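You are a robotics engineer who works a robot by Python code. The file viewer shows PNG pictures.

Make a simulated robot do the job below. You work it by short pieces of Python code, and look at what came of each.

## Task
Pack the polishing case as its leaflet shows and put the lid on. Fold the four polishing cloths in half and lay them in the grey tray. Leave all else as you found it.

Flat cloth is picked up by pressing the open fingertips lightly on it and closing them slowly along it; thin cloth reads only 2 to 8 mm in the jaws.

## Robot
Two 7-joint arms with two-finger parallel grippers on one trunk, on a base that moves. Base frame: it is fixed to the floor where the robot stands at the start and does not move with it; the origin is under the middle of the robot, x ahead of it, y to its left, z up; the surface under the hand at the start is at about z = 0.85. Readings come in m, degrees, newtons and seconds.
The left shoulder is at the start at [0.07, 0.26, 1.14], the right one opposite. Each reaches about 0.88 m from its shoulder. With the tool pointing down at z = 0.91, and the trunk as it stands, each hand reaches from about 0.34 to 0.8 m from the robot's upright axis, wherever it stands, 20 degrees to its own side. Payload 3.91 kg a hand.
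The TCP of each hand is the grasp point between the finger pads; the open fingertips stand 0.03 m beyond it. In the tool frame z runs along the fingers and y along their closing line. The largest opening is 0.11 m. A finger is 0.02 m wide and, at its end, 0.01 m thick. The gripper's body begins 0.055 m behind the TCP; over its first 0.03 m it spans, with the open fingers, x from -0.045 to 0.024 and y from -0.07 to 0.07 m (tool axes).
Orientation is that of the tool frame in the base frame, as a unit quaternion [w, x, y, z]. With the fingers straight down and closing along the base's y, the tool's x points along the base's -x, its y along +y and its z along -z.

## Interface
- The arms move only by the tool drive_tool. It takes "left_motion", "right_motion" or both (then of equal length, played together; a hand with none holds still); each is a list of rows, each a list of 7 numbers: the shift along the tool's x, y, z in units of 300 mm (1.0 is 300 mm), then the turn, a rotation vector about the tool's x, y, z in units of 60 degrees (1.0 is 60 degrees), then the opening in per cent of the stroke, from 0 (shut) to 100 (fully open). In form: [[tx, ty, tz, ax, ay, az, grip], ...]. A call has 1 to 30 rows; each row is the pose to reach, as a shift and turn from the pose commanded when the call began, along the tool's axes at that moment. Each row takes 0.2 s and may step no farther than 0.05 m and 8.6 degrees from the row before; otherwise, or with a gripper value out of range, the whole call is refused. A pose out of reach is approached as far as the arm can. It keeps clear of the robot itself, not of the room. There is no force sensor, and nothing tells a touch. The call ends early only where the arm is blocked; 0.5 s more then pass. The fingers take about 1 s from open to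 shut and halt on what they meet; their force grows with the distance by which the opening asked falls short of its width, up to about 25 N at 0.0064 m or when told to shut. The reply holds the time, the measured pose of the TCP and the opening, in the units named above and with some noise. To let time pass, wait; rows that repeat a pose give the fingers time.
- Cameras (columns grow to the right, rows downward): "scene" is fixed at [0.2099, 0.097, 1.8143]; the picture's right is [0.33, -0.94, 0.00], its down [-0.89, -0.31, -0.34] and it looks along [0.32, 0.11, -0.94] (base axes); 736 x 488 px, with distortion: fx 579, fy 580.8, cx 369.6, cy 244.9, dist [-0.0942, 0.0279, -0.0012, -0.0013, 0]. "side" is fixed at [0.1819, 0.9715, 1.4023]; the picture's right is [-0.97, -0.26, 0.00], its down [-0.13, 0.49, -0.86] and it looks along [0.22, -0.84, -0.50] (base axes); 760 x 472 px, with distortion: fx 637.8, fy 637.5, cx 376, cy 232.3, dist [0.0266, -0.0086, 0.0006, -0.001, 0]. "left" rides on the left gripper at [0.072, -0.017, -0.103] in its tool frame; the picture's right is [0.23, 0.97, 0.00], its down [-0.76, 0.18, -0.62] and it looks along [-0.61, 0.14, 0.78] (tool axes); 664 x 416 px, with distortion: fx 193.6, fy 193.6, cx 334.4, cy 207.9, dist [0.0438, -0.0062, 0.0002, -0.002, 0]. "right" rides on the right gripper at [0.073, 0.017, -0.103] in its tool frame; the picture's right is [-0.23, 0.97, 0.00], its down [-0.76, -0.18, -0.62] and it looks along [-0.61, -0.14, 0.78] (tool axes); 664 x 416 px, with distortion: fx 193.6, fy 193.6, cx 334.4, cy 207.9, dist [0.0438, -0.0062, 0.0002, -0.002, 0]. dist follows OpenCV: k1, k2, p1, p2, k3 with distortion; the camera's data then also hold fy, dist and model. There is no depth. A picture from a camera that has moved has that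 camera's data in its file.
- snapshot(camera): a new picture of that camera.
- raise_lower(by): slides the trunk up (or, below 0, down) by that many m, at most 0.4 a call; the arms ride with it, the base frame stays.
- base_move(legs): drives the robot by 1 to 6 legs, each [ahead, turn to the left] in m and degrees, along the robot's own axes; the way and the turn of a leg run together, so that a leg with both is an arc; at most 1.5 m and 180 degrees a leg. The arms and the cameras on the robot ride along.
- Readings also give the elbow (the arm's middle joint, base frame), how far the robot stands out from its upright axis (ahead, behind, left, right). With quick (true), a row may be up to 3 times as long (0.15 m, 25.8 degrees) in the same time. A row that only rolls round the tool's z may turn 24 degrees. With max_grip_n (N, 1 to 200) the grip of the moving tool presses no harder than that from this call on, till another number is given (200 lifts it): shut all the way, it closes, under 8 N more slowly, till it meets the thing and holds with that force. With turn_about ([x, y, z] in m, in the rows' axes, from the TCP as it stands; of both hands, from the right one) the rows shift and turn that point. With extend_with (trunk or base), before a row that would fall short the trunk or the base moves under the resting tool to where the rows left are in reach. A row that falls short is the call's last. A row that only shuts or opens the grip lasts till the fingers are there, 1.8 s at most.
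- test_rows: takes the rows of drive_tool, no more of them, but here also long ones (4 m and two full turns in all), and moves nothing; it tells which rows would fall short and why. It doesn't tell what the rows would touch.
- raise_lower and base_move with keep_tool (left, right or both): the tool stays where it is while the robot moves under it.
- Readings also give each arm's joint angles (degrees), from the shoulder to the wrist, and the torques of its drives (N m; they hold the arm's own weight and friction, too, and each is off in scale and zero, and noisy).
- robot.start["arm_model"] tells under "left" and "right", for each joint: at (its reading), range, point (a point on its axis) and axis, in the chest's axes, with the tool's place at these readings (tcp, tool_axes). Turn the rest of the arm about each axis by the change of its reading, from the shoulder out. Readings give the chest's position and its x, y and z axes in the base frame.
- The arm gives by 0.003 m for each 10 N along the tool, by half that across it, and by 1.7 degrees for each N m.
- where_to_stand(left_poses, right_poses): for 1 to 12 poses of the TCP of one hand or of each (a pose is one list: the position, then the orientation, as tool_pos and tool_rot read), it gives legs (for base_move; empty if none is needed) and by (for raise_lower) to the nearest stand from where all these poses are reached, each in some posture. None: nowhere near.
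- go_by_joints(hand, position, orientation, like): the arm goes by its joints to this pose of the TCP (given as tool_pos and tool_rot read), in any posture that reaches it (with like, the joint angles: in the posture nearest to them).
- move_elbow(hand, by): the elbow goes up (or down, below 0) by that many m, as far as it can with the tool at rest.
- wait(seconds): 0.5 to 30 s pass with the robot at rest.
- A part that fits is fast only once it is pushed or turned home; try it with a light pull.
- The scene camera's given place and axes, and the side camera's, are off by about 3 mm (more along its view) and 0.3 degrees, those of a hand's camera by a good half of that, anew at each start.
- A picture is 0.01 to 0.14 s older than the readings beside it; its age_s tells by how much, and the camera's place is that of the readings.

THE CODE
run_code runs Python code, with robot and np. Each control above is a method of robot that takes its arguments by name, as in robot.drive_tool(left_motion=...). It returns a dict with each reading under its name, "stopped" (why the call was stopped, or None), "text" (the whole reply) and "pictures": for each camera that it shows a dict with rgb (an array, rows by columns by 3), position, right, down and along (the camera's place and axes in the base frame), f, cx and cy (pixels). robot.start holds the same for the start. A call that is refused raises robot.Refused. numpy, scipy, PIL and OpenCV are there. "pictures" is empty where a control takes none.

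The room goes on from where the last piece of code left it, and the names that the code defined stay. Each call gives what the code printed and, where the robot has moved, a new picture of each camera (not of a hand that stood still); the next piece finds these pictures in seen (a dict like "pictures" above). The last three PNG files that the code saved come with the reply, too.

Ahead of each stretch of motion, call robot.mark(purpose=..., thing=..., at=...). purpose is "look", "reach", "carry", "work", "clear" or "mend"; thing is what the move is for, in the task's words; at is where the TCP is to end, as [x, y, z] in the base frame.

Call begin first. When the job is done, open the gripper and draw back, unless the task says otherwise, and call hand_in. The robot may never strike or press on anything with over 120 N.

Request:
begin()

```text
The code runs in /workdir/runs/start0.
time: 0.0
left_tool_pos: [0.3636, 0.4758, 1.0124]
left_tool_rot: [-0.001, 0.001, 1.0, 0.002]
left_width: 0.11
left_joint angles: [-12.2, 127.9, 7.1, 125.9, -60.9, 24.6, 138.9]
left_joint torques: [9.31, 13.76, 6.16, -3.84, 0.03, -0.12, 0.0]
left_elbow: [0.15, 0.557, 1.363]
right_tool_pos: [0.3145, 0.0414, 1.1046]
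right_tool_rot: [0.001, 0.001, 1.0, -0.001]
right_width: 0.11
right_joint angles: [128.8, -4.1, -81.1, 113.4, -77.2, 37.2, -145.0]
right_joint torques: [20.29, 5.81, 5.87, -2.99, -0.23, -0.1, 0.04]
right_elbow: [0.359, -0.203, 1.379]
trunk travel left (down, up): [-0.65, 0.29]
robot x, y, heading: [0.0007, 0.0006, -0.0]
stands out: [0.44, 0.28, 0.64, 0.32]
chest position: [0.0001, 0.0002, 1.1399]
chest axes: [[1.0, 0.0, -0.0001], [0.0, 1.0, -0.0002], [0.0001, 0.0002, 1.0]]
at 0 s; pictures: scene, right, left, side
```

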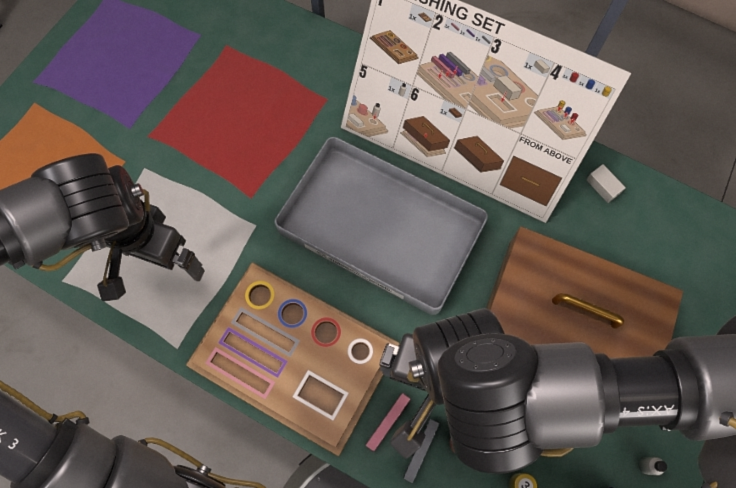

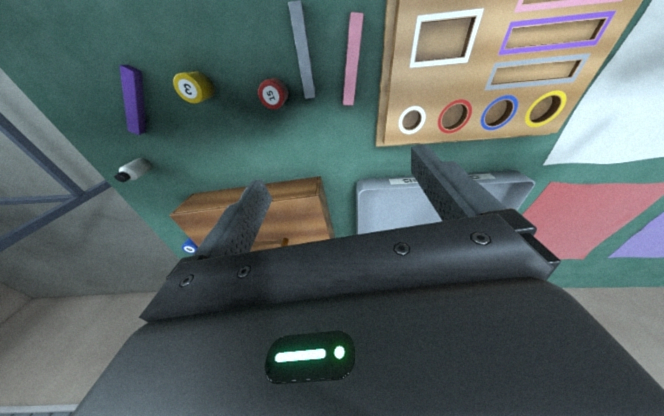

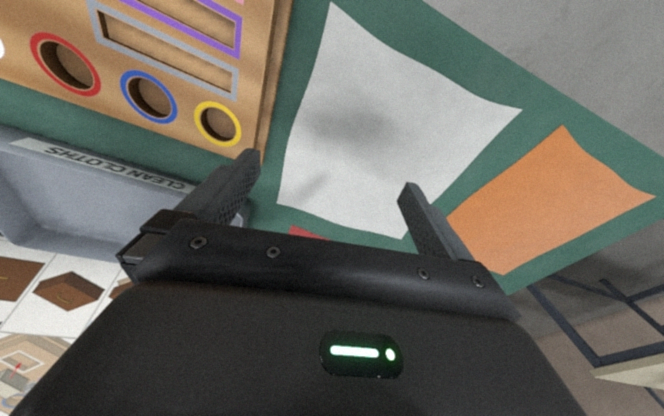

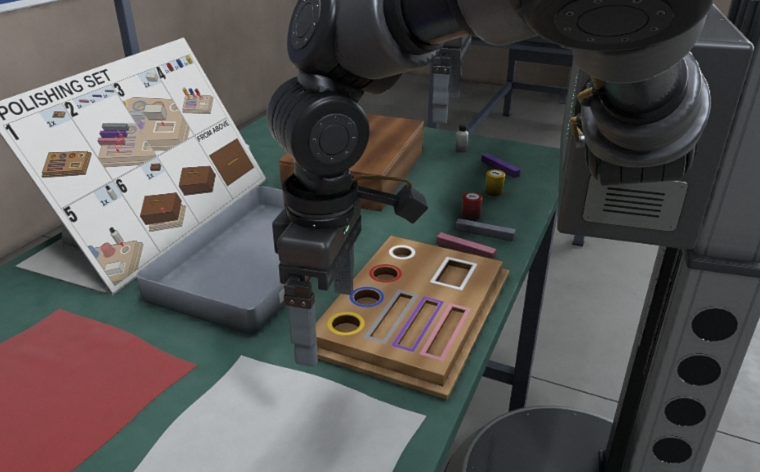

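```python
from PIL import Image
import cv2, os
print(robot.start.keys())
P=robot.start['pictures']
for k,v in P.items():
    print(k,{a:b for a,b in v.items() if a!='rgb'})
def crop(img,box,s,name):
    im=Image.fromarray(img).crop(box)
    im=im.resize((int(im.width*s),int(im.height*s)),Image.LANCZOS); im.save(name)
crop(P['scene']['rgb'],(335,0,640,230),4.5,'a.png')
crop(P['side']['rgb'],(0,30,280,300),4.5,'b.png')
print(robot.start['arm_model'])
print(os.listdir('.'))
```

```text
dict_keys(['stopped', 'text', 'time', 'left_tool_pos', 'left_tool_rot', 'left_width', 'left_joint angles', 'left_joint torques', 'left_elbow', 'right_tool_pos', 'right_tool_rot', 'right_width', 'right_joint angles', 'right_joint torques', 'right_elbow', 'trunk travel left (down, up)', 'robot x, y, heading', 'stands out', 'chest position', 'chest axes', 'pictures', 'arm_model'])
scene {'position': array([0.2099, 0.097 , 1.8143]), 'right': array([ 0.3321, -0.9432,  0.    ]), 'down': array([-0.8864, -0.3121, -0.3418]), 'along': array([ 0.3224,  0.1135, -0.9398]), 'f': 579.0, 'cx': 369.6, 'cy': 244.9, 'fy': 580.8, 'dist': array([-0.0942,  0.0279, -0.0012, -0.0013,  0.    ]), 'model': 'radial', 'age_s': 0.091}
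right {'position': array([0.2424, 0.0584, 1.2084]), 'right': array([ 0.2283,  0.9736, -0.0014]), 'down': array([ 0.7611, -0.1776,  0.6237]), 'along': array([ 0.6071, -0.1434, -0.7816]), 'f': 193.6, 'cx': 334.4, 'cy': 207.9, 'fy': 193.6, 'dist': array([ 0.0438, -0.0062,  0.0002, -0.002 ,  0.    ]), 'model': 'radial', 'age_s': 0.088}
left {'position': array([0.2912, 0.4582, 1.1154]), 'right': array([-0.2252,  0.9743,  0.0046]), 'down': array([0.7634, 0.1734, 0.6221]), 'along': array([ 0.6053,  0.1437, -0.7829]), 'f': 193.6, 'cx': 334.4, 'cy': 207.9, 'fy': 193.6, 'dist': array([ 0.0438, -0.0062,  0.0002, -0.002 ,  0.    ]), 'model': 'radial', 'age_s': 0.069}
side {'position': array([0.1819, 0.9715, 1.4023]), 'right': array([-0.9667, -0.256 ,  0.    ]), 'down': array([-0.1288,  0.4865, -0.8641]), 'along': array([ 0.2212, -0.8353, -0.5033]), 'f': 637.8, 'cx': 376.0, 'cy': 232.3, 'fy': 637.5, 'dist': array([ 0.0266, -0.0086,  0.0006, -0.001 ,  0.    ]), 'model': 'radial', 'age_s': 0.074}
{'left': {'at': [-12.21, 127.85, 7.07, 125.95, -60.91, 24.62, 138.86], 'range': [[-66.0, 170.0], [-23.0, 147.0], [-147.0, 147.0], [2.0, 144.0], [-84.0, 84.0], [-115.0, 115.0], [-172.0, 172.0]], 'point': [[0.0699, 0.1875, 0.0001], [0.0699, 0.2599, 0.0001], [0.0846, 0.3495, 0.0683], [0.1497, 0.5563, 0.2236], [0.3394, 0.453, 0.1333], [0.3637, 0.4745, 0.0628], [0.3636, 0.4747, 0.0078]], 'axis': [[0.0, -1.0, -0.0002], [0.9774, 0.0001, -0.2114], [-0.1297, -0.7894, -0.6], [-0.0454, 0.6092, -0.7917], [-0.6865, -0.5948, -0.4183], [-0.6563, 0.7545, 0.0042], [0.0014, -0.0043, 1.0]], 'slides': [False, False, False, False, False, False, False], 'tcp': [0.3634, 0.4753, -0.1272], 'tool_axes': [[-1.0, 0.0022, 0.0014], [0.0022, 1.0, 0.0043], [-0.0014, 0.0043, -1.0]]}, 'right': {'at': [128.84, -4.07, -81.08, 113.42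, -77.22, 37.18, -145.03], 'range': [[-66.0, 170.0], [-23.0, 147.0], [-147.0, 147.0], [2.0, 144.0], [-84.0, 84.0], [-115.0, 115.0], [-172.0, 172.0]], 'point': [[0.0699, -0.1881, 0.0], [0.0699, -0.2604, 0.0], [0.158, -0.2524, 0.0711], [0.3591, -0.2031, 0.2392], [0.2753, 0.0144, 0.2166], [0.3139, 0.0411, 0.1549], [0.314, 0.0411, 0.0999]], 'axis': [[0.0, -1.0, -0.0002], [0.6273, 0.0002, -0.7788], [0.7768, 0.0708, 0.6257], [-0.6111, -0.1548, 0.7762], [0.6525, 0.4566, 0.6048], [-0.5721, 0.8202, -0.002], [0.0016, -0.0013, -1.0]], 'slides': [False, False, False, False, False, False, False], 'tcp': [0.3142, 0.0409, -0.0351], 'tool_axes': [[-1.0, 0.0012, -0.0016], [0.0012, 1.0, -0.0013], [0.0016, -0.0013, -1.0]]}}
['now.json', '.link', '.new', 'a.png', '.mark', '.shown', 'printed.txt', 'pics', 'b.png']
at 0 s; pictures: a.png, b.png
```

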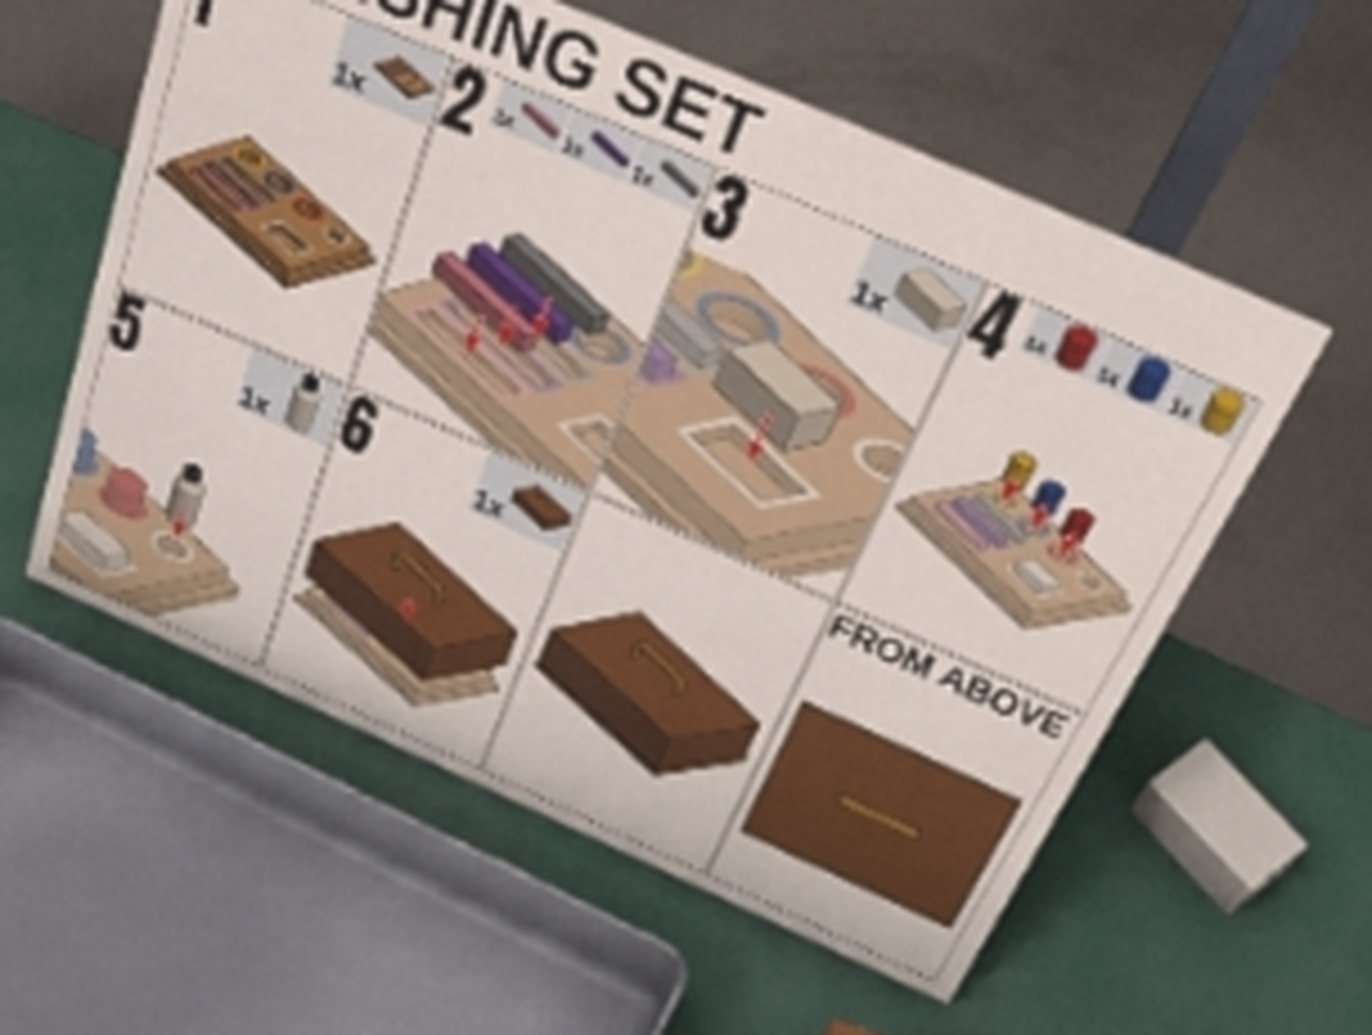

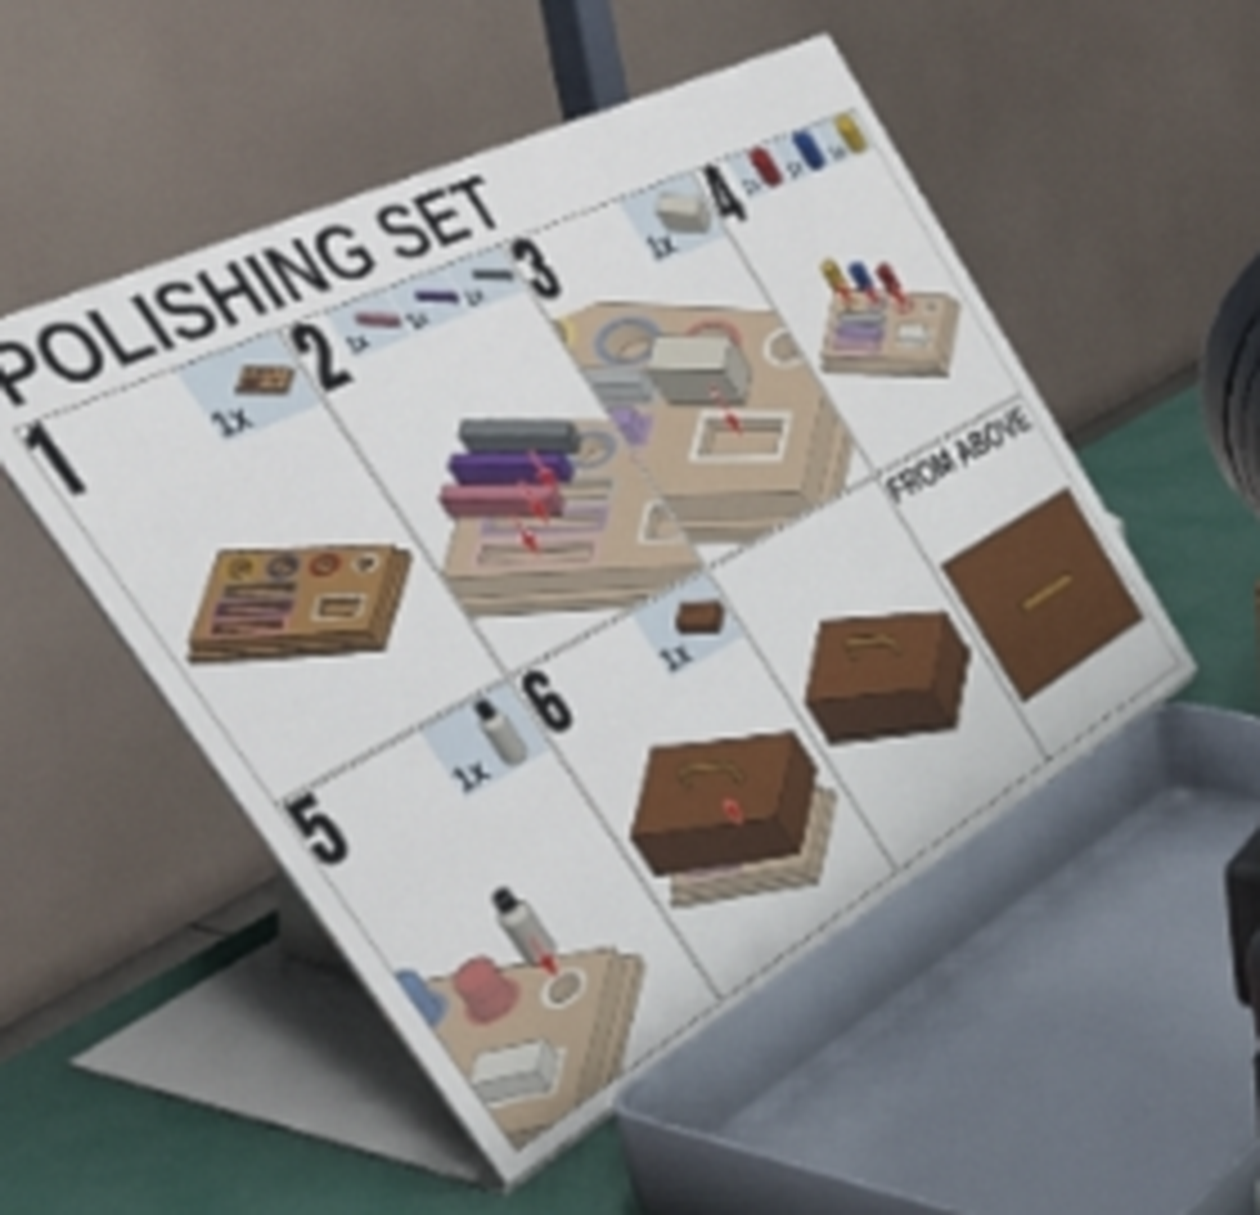

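```python
from scipy.spatial.transform import Rotation as Rot
def Kmat(c): return np.array([[c['f'],0,c['cx']],[0,c.get('fy',c['f']),c['cy']],[0,0,1.]])
def Rc(c):
    M=np.array([c['right'],c['down'],c['along']],float)
    u,s,vt=np.linalg.svd(M); return u@vt
def proj(c,X):
    X=np.asarray(X,float); sh=X.shape[:-1]
    Y=(X.reshape(-1,3)-c['position'])@Rc(c).T
    x=Y[:,0]/Y[:,2]; y=Y[:,1]/Y[:,2]
    k1,k2,p1,p2,k3=c['dist']; r2=x*x+y*y
    f=1+k1*r2+k2*r2**2+k3*r2**3
    xd=x*f+2*p1*x*y+p2*(r2+2*x*x); yd=y*f+p1*(r2+2*y*y)+2*p2*x*y
    uv=np.stack([c['f']*xd+c['cx'],c['fy']*yd+c['cy']],-1)
    uv[(Y[:,2]<=0.005)|(r2>6)]=-1000
    return uv.reshape(sh+(2,))
def ray(c,uv):
    uv=np.asarray(uv,float).reshape(-1,1,2)
    n=cv2.undistortPointsIter(uv,Kmat(c),np.array(c['dist']),None,None,(3,60,1e-9)).reshape(-1,2)
    d=np.c_[n,np.ones(len(n))]@Rc(c)
    return d/np.linalg.norm(d,axis=1)[:,None]
def bp(c,uv,z):
    d=ray(c,uv); t=(z-c['position'][2])/d[:,2]
    r=c['position']+d*t[:,None]
    return r[0] if np.ndim(uv)==1 else r
def tri(obs):
    A=np.zeros((3,3));b=np.zeros(3)
    for c,uv in obs:
        d=ray(c,uv)[0]; M=np.eye(3)-np.outer(d,d); A+=M;b+=M@c['position']
    X=np.linalg.solve(A,b)
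    return X,[np.round(proj(c,X)-uv,1) for c,uv in obs]
def snap(cam,n=4):
    ims=[]
    for i in range(n):
        r=robot.snapshot(camera=cam); c=r['pictures'][cam]; ims.append(c)
    c=dict(ims[-1]); c['rgb']=np.mean([i['rgb'].astype(float) for i in ims],0).round().astype(np.uint8)
    for k in ['position','right','down','along']: c[k]=np.mean([i[k] for i in ims],0)
    return c
def ortho(c,xr,yr,z,res=0.001,name=None,grid=0.05,gain=1.0):
    # picture: up = +x, left = +y
    xs=np.arange(xr[1],xr[0],-res); ys=np.arange(yr[1],yr[0],-res)
    X,Y=np.meshgrid(xs,ys,indexing='ij')
    uv=proj(c,np.stack([X,Y,np.full_like(X,z)],-1)).astype(np.float32)
    im=cv2.remap(c['rgb'],uv[...,0],uv[...,1],cv2.INTER_CUBIC)
    if gain!=1: im=np.clip(im.astype(float)*gain,0,255).astype(np.uint8)
    im=np.ascontiguousarray(im)
    if grid:
        ov=im.copy()
        for x in np.arange(np.ceil(xr[0]/grid)*grid,xr[1],grid):
            r=int(round((xr[1]-x)/res)); cv2.line(ov,(0,r),(im.shape[1],r),(0,255,255),1)
        for y in np.arange(np.ceil(yr[0]/grid)*grid,yr[1],grid):
            r=int(round((yr[1]-y)/res)); cv2.line(ov,(r,0),(r,im.shape[0]),(0,255,255),1)
        im=cv2.addWeighted(ov,0.3,im,0.7,0)
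        for x in np.arange(np.ceil(xr[0]/grid)*grid,xr[1],grid):
            r=int(round((xr[1]-x)/res)); cv2.putText(im,'%.2f'%x,(0,r),0,0.4,(255,255,0),1)
        for y in np.arange(np.ceil(yr[0]/grid)*grid,yr[1],grid):
            r=int(round((yr[1]-y)/res)); cv2.putText(im,'%.2f'%y,(r-14,12),0,0.4,(255,255,0),1)
    if name: Image.fromarray(im).save(name)
    return im
def zoom(c,box,s,name,pts=None,gain=1.0,step=10,lines=None):
    x0,y0,x1,y1=box
    M=np.array([[s,0,-x0*s],[0,s,-y0*s]],float)
    im=cv2.warpAffine(c['rgb'],M,(int((x1-x0)*s),int((y1-y0)*s)),flags=cv2.INTER_CUBIC)
    im=np.ascontiguousarray(np.clip(im.astype(float)*gain,0,255).astype(np.uint8))
    for x in range(int(np.ceil(x0/step))*step,x1,step):
        p=int((x-x0)*s); cv2.line(im,(p,0),(p,6),(255,255,0),1)
        if x%(2*step)==0: cv2.putText(im,str(x),(p-12,18),0,0.4,(255,255,0),1)
    for y in range(int(np.ceil(y0/step))*step,y1,step):
        p=int((y-y0)*s); cv2.line(im,(0,p),(6,p),(255,255,0),1)
        if y%(2*step)==0: cv2.putText(im,str(y),(8,p+4),0,0.4,(255,255,0),1)
    if pts is not None:
        for u in proj(c,np.array(pts).reshape(-1,3)):
            cv2.circle(im,(int((u[0]-x0)*s),int((u[1]-y0)*s)),2,(0,255,0),-1)
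    if lines is not None:
        for L in lines:
            L=np.array(L); Q=np.concatenate([np.linspace(L[i],L[i+1],8) for i in range(len(L)-1)])
            u=(proj(c,Q)-[x0,y0])*s
            cv2.polylines(im,[np.round(u*16).astype(np.int32)],False,(0,255,0),1,cv2.LINE_AA,4)
    if name: Image.fromarray(im).save(name)
    return im
S0={k:snap(k,6) for k in ['scene','side','left','right']}
ortho(S0['scene'],(0.15,1.05),(-0.5,0.95),0.85,0.001,'a.png')
ortho(S0['right'],(0.15,0.85),(-0.5,0.6),0.85,0.001,'b.png')
ortho(S0['side'],(0.15,1.05),(-0.5,0.95),0.85,0.001,'c.png')
```

```text
at 0 s; pictures: a.png, b.png, c.png
```

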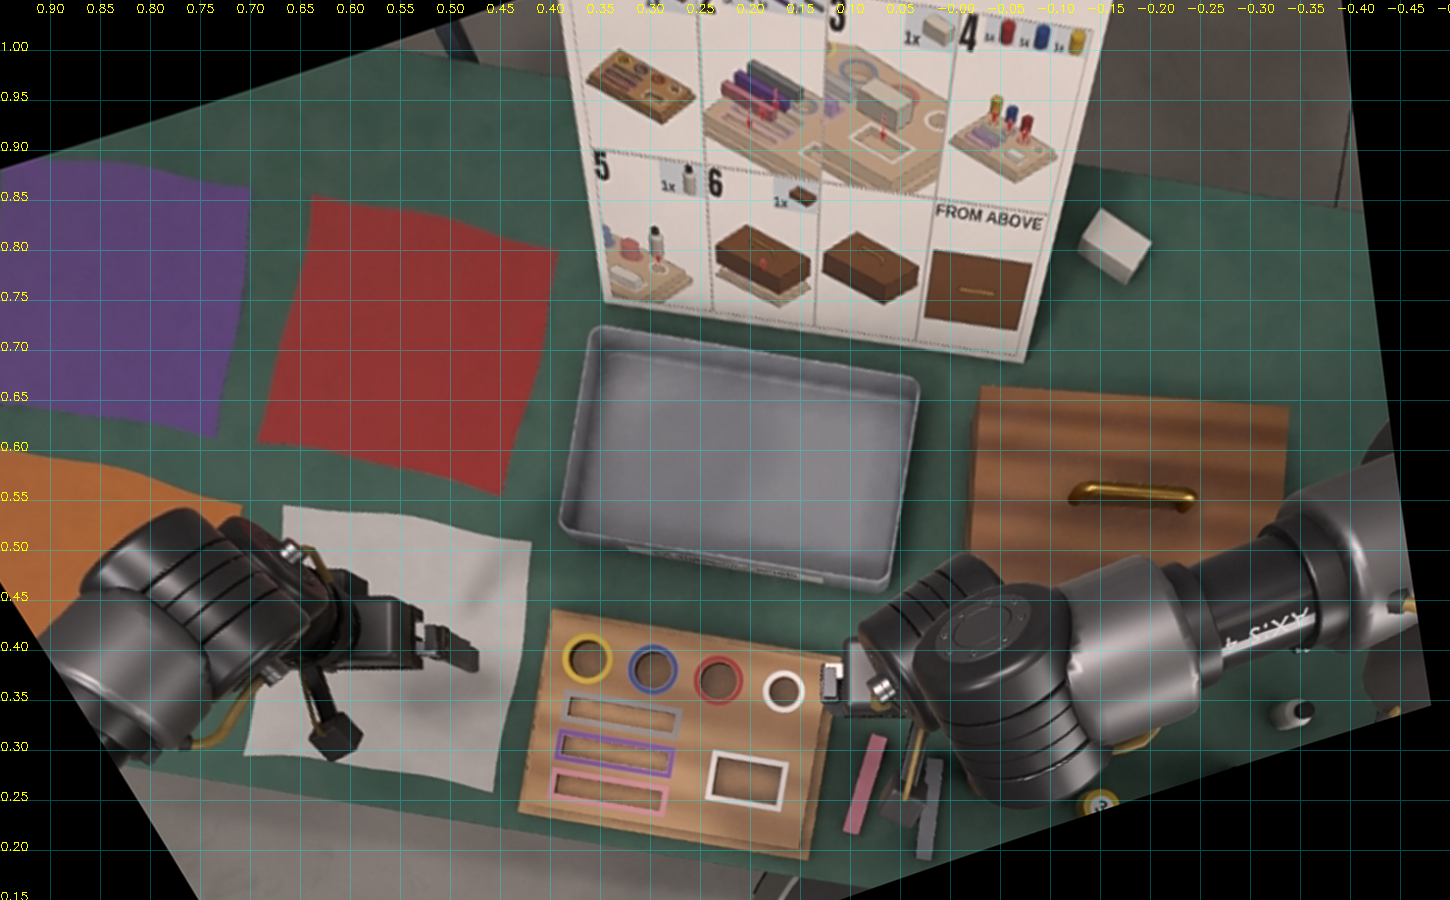

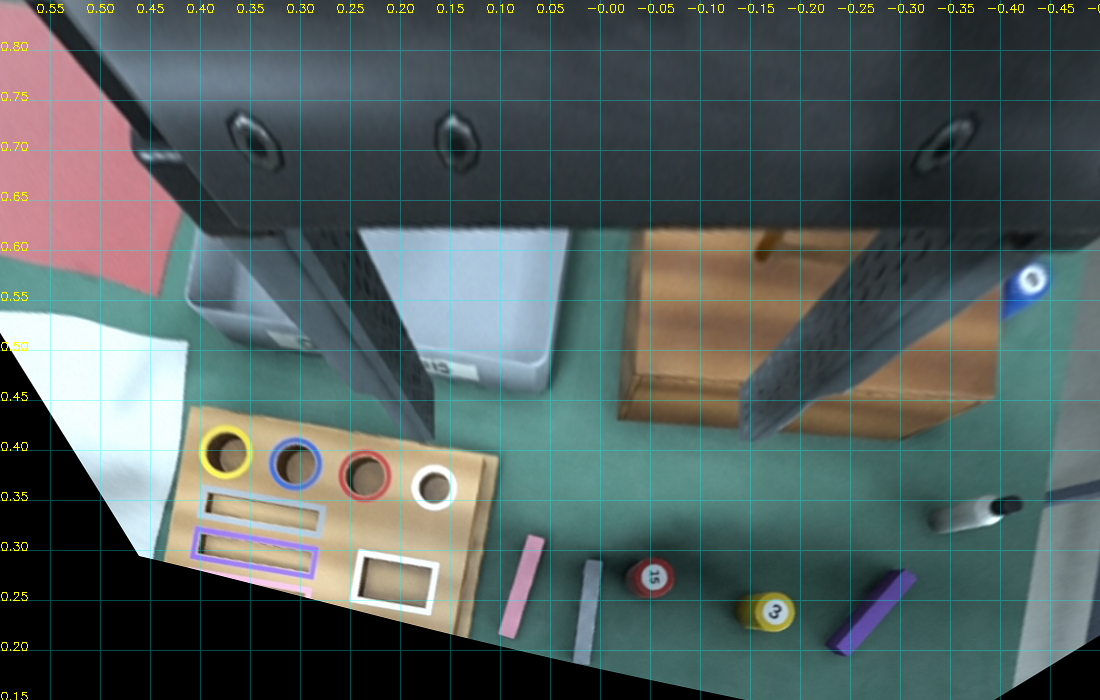

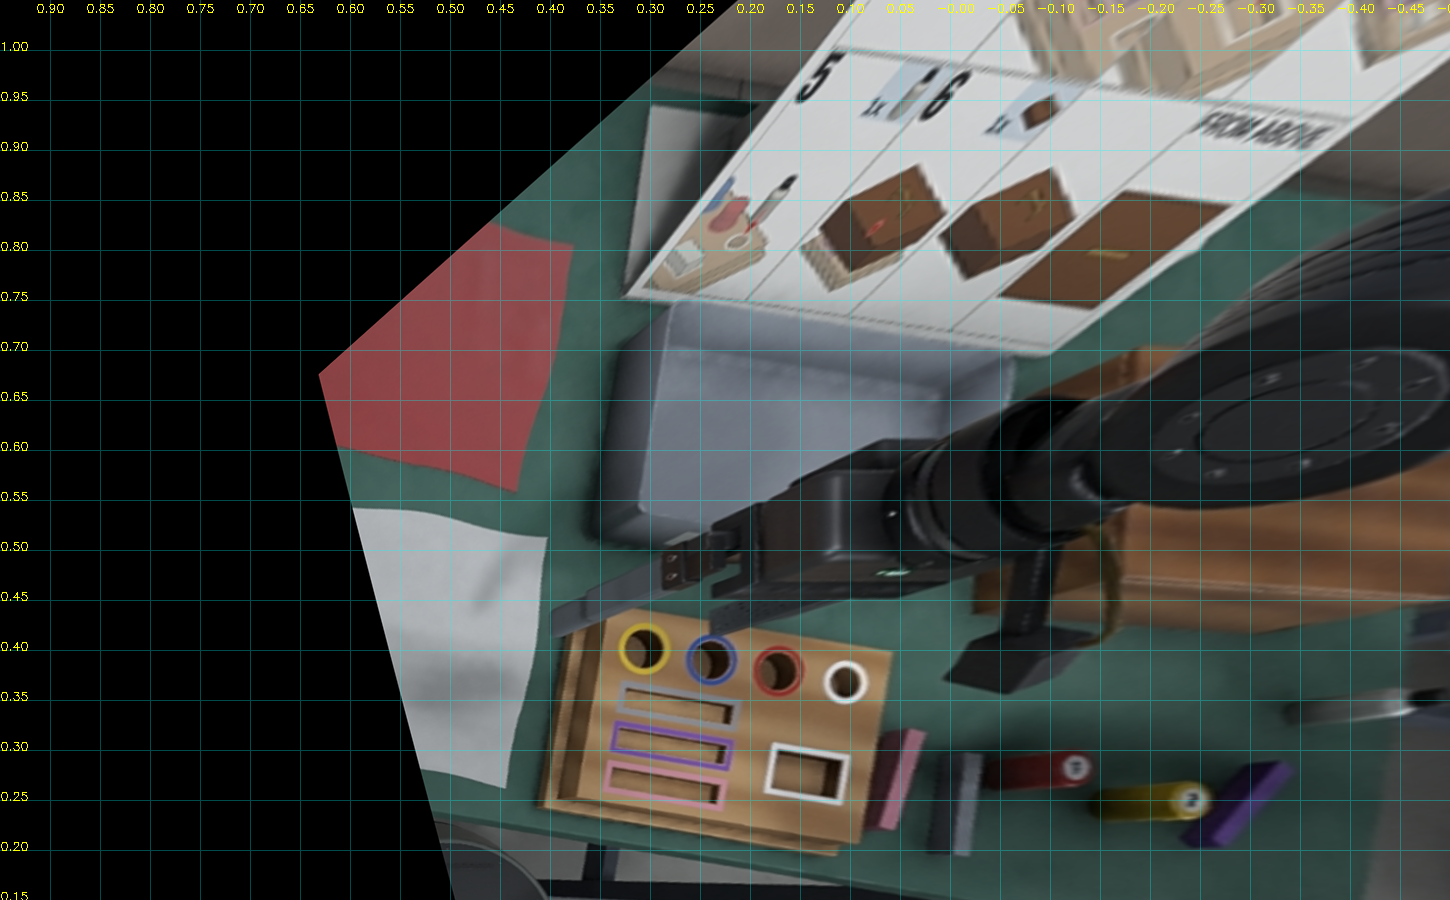

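```python
zoom(S0['scene'],(170,250,450,488),5,'a.png')
zoom(S0['side'],(300,200,540,410),5.5,'b.png')
zoom(S0['right'],(330,0,664,190),4.5,'c.png')
```

```text
at 0 s; pictures: a.png, b.png, c.png
```

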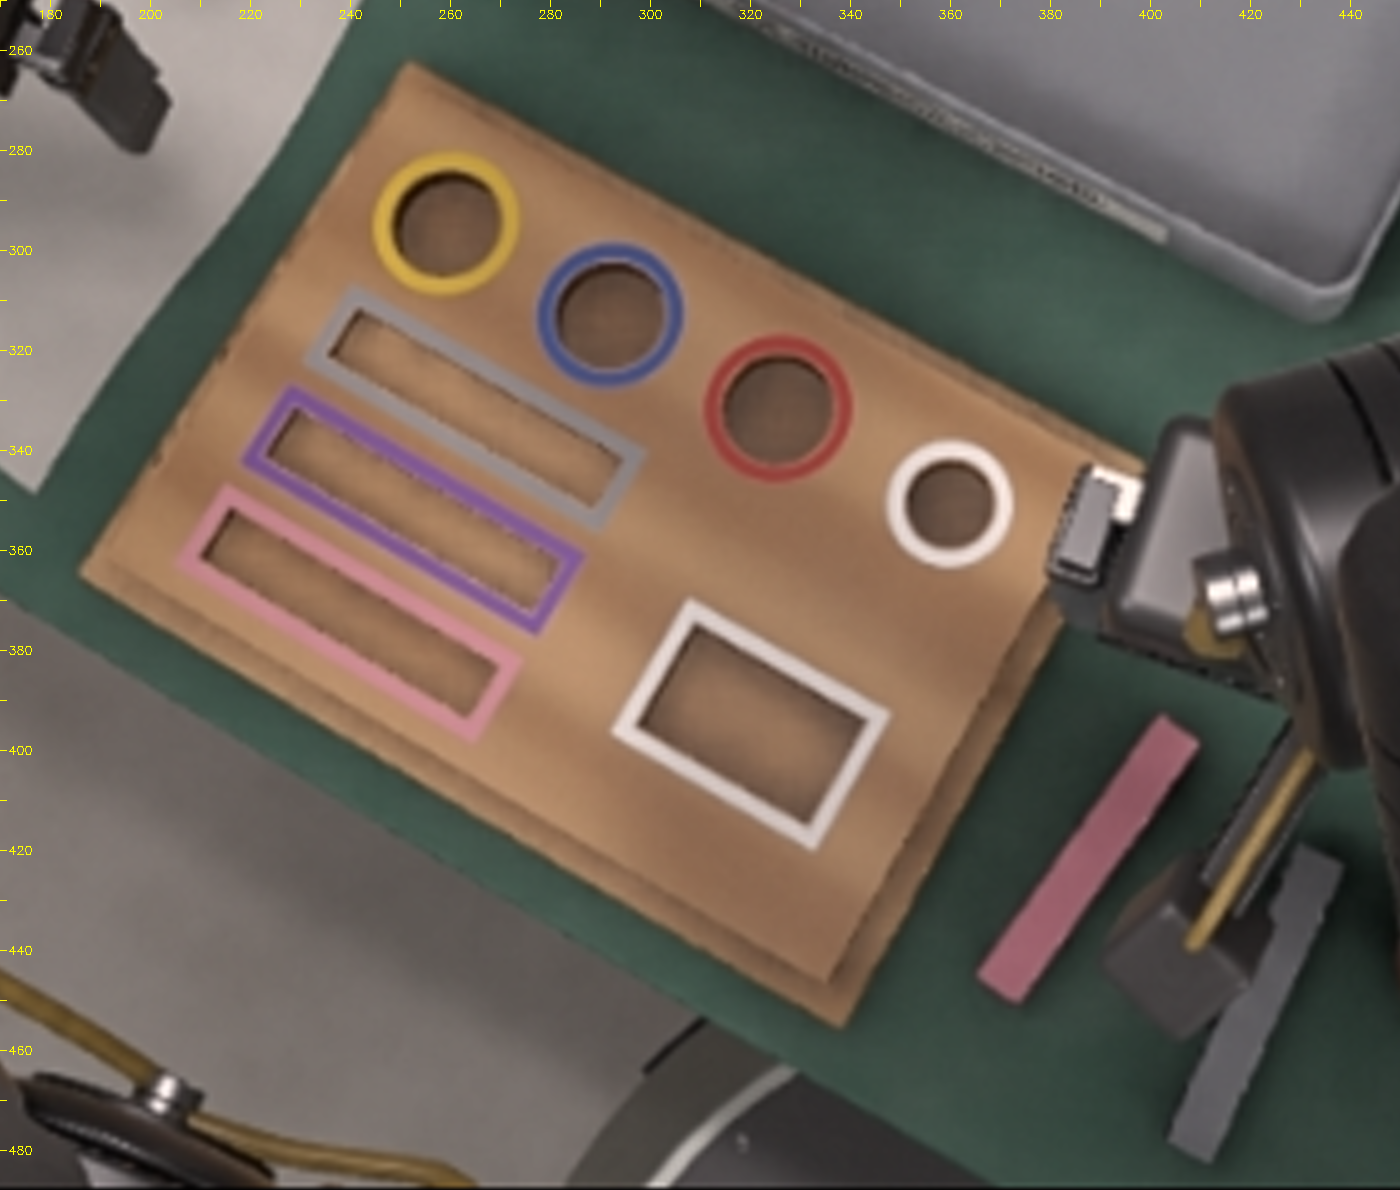

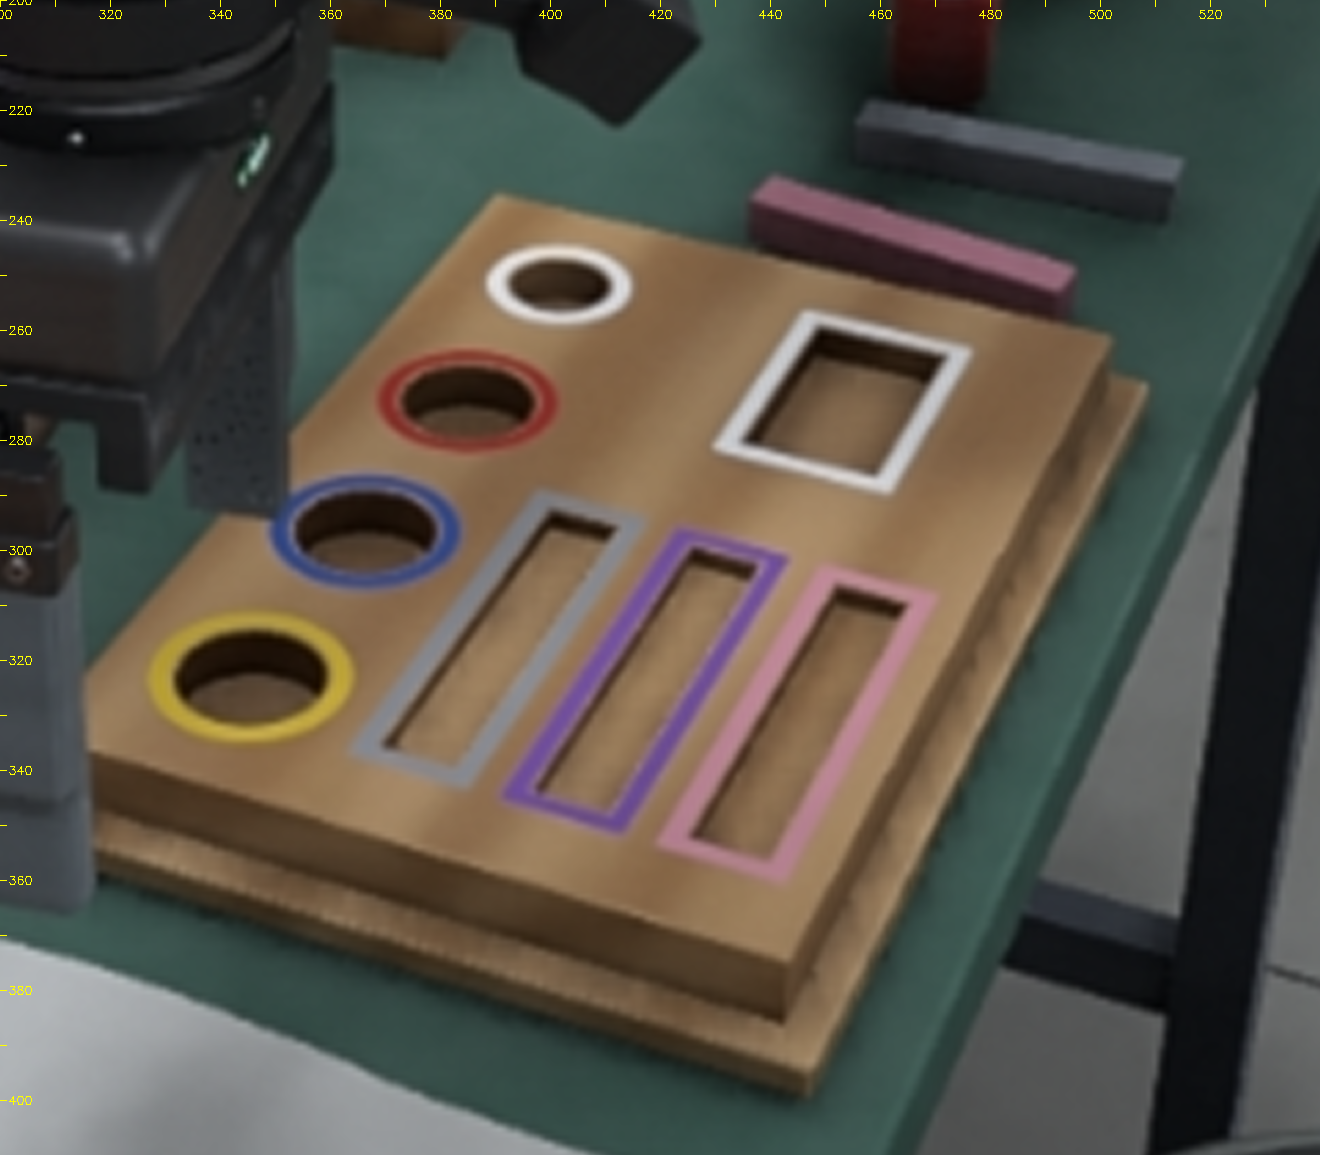

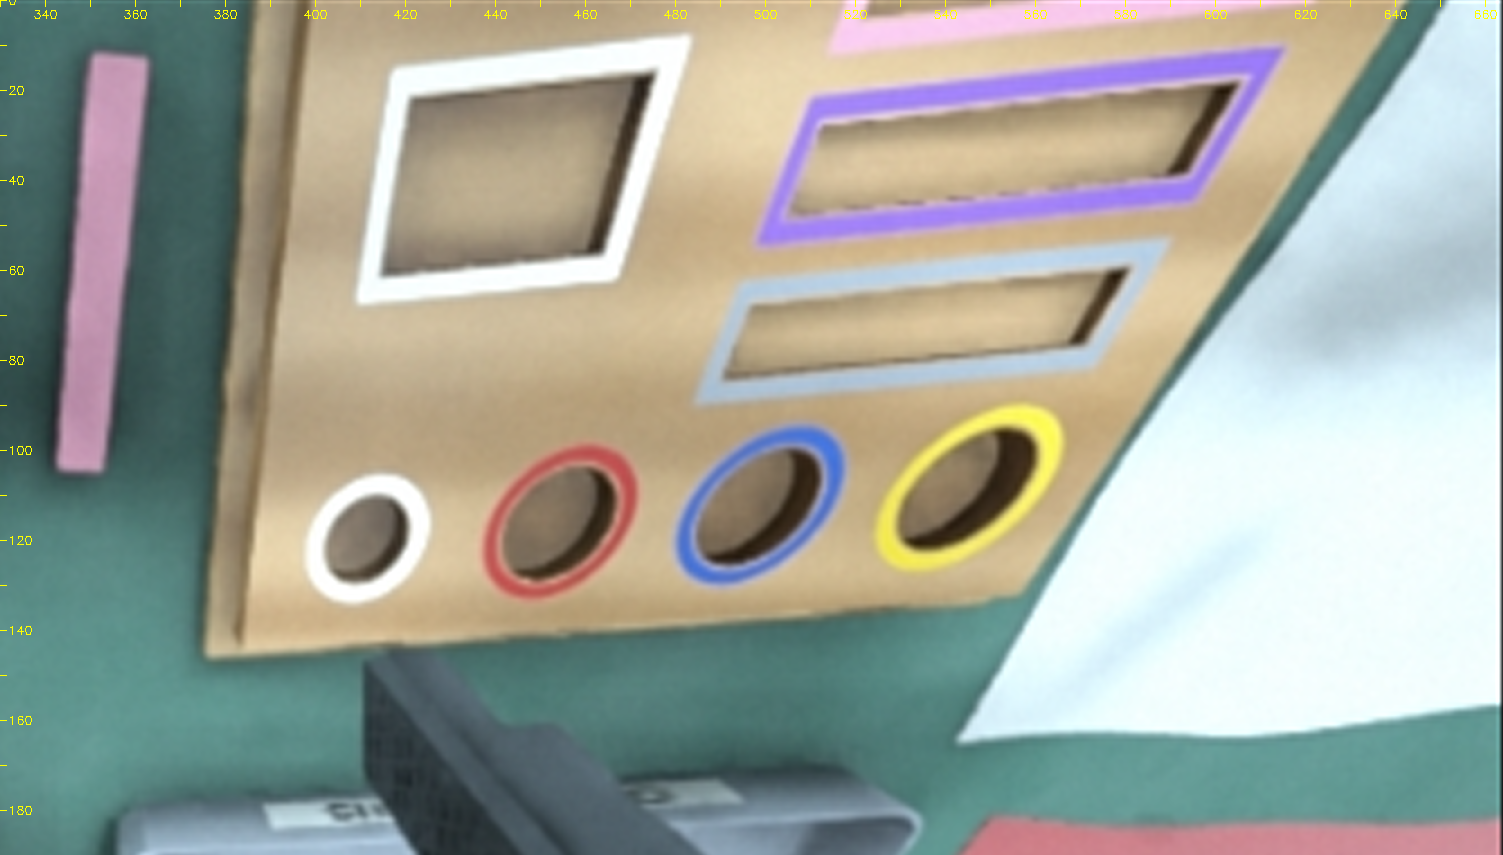

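```python
zoom(S0['left'],(0,0,340,240),4.2,'a.png')
zoom(S0['right'],(100,0,380,270),4.5,'b.png',gain=1.2)
zoom(S0['side'],(400,100,560,270),7,'c.png',gain=1.5)
```

```text
at 0 s; pictures: a.png, b.png, c.png
```

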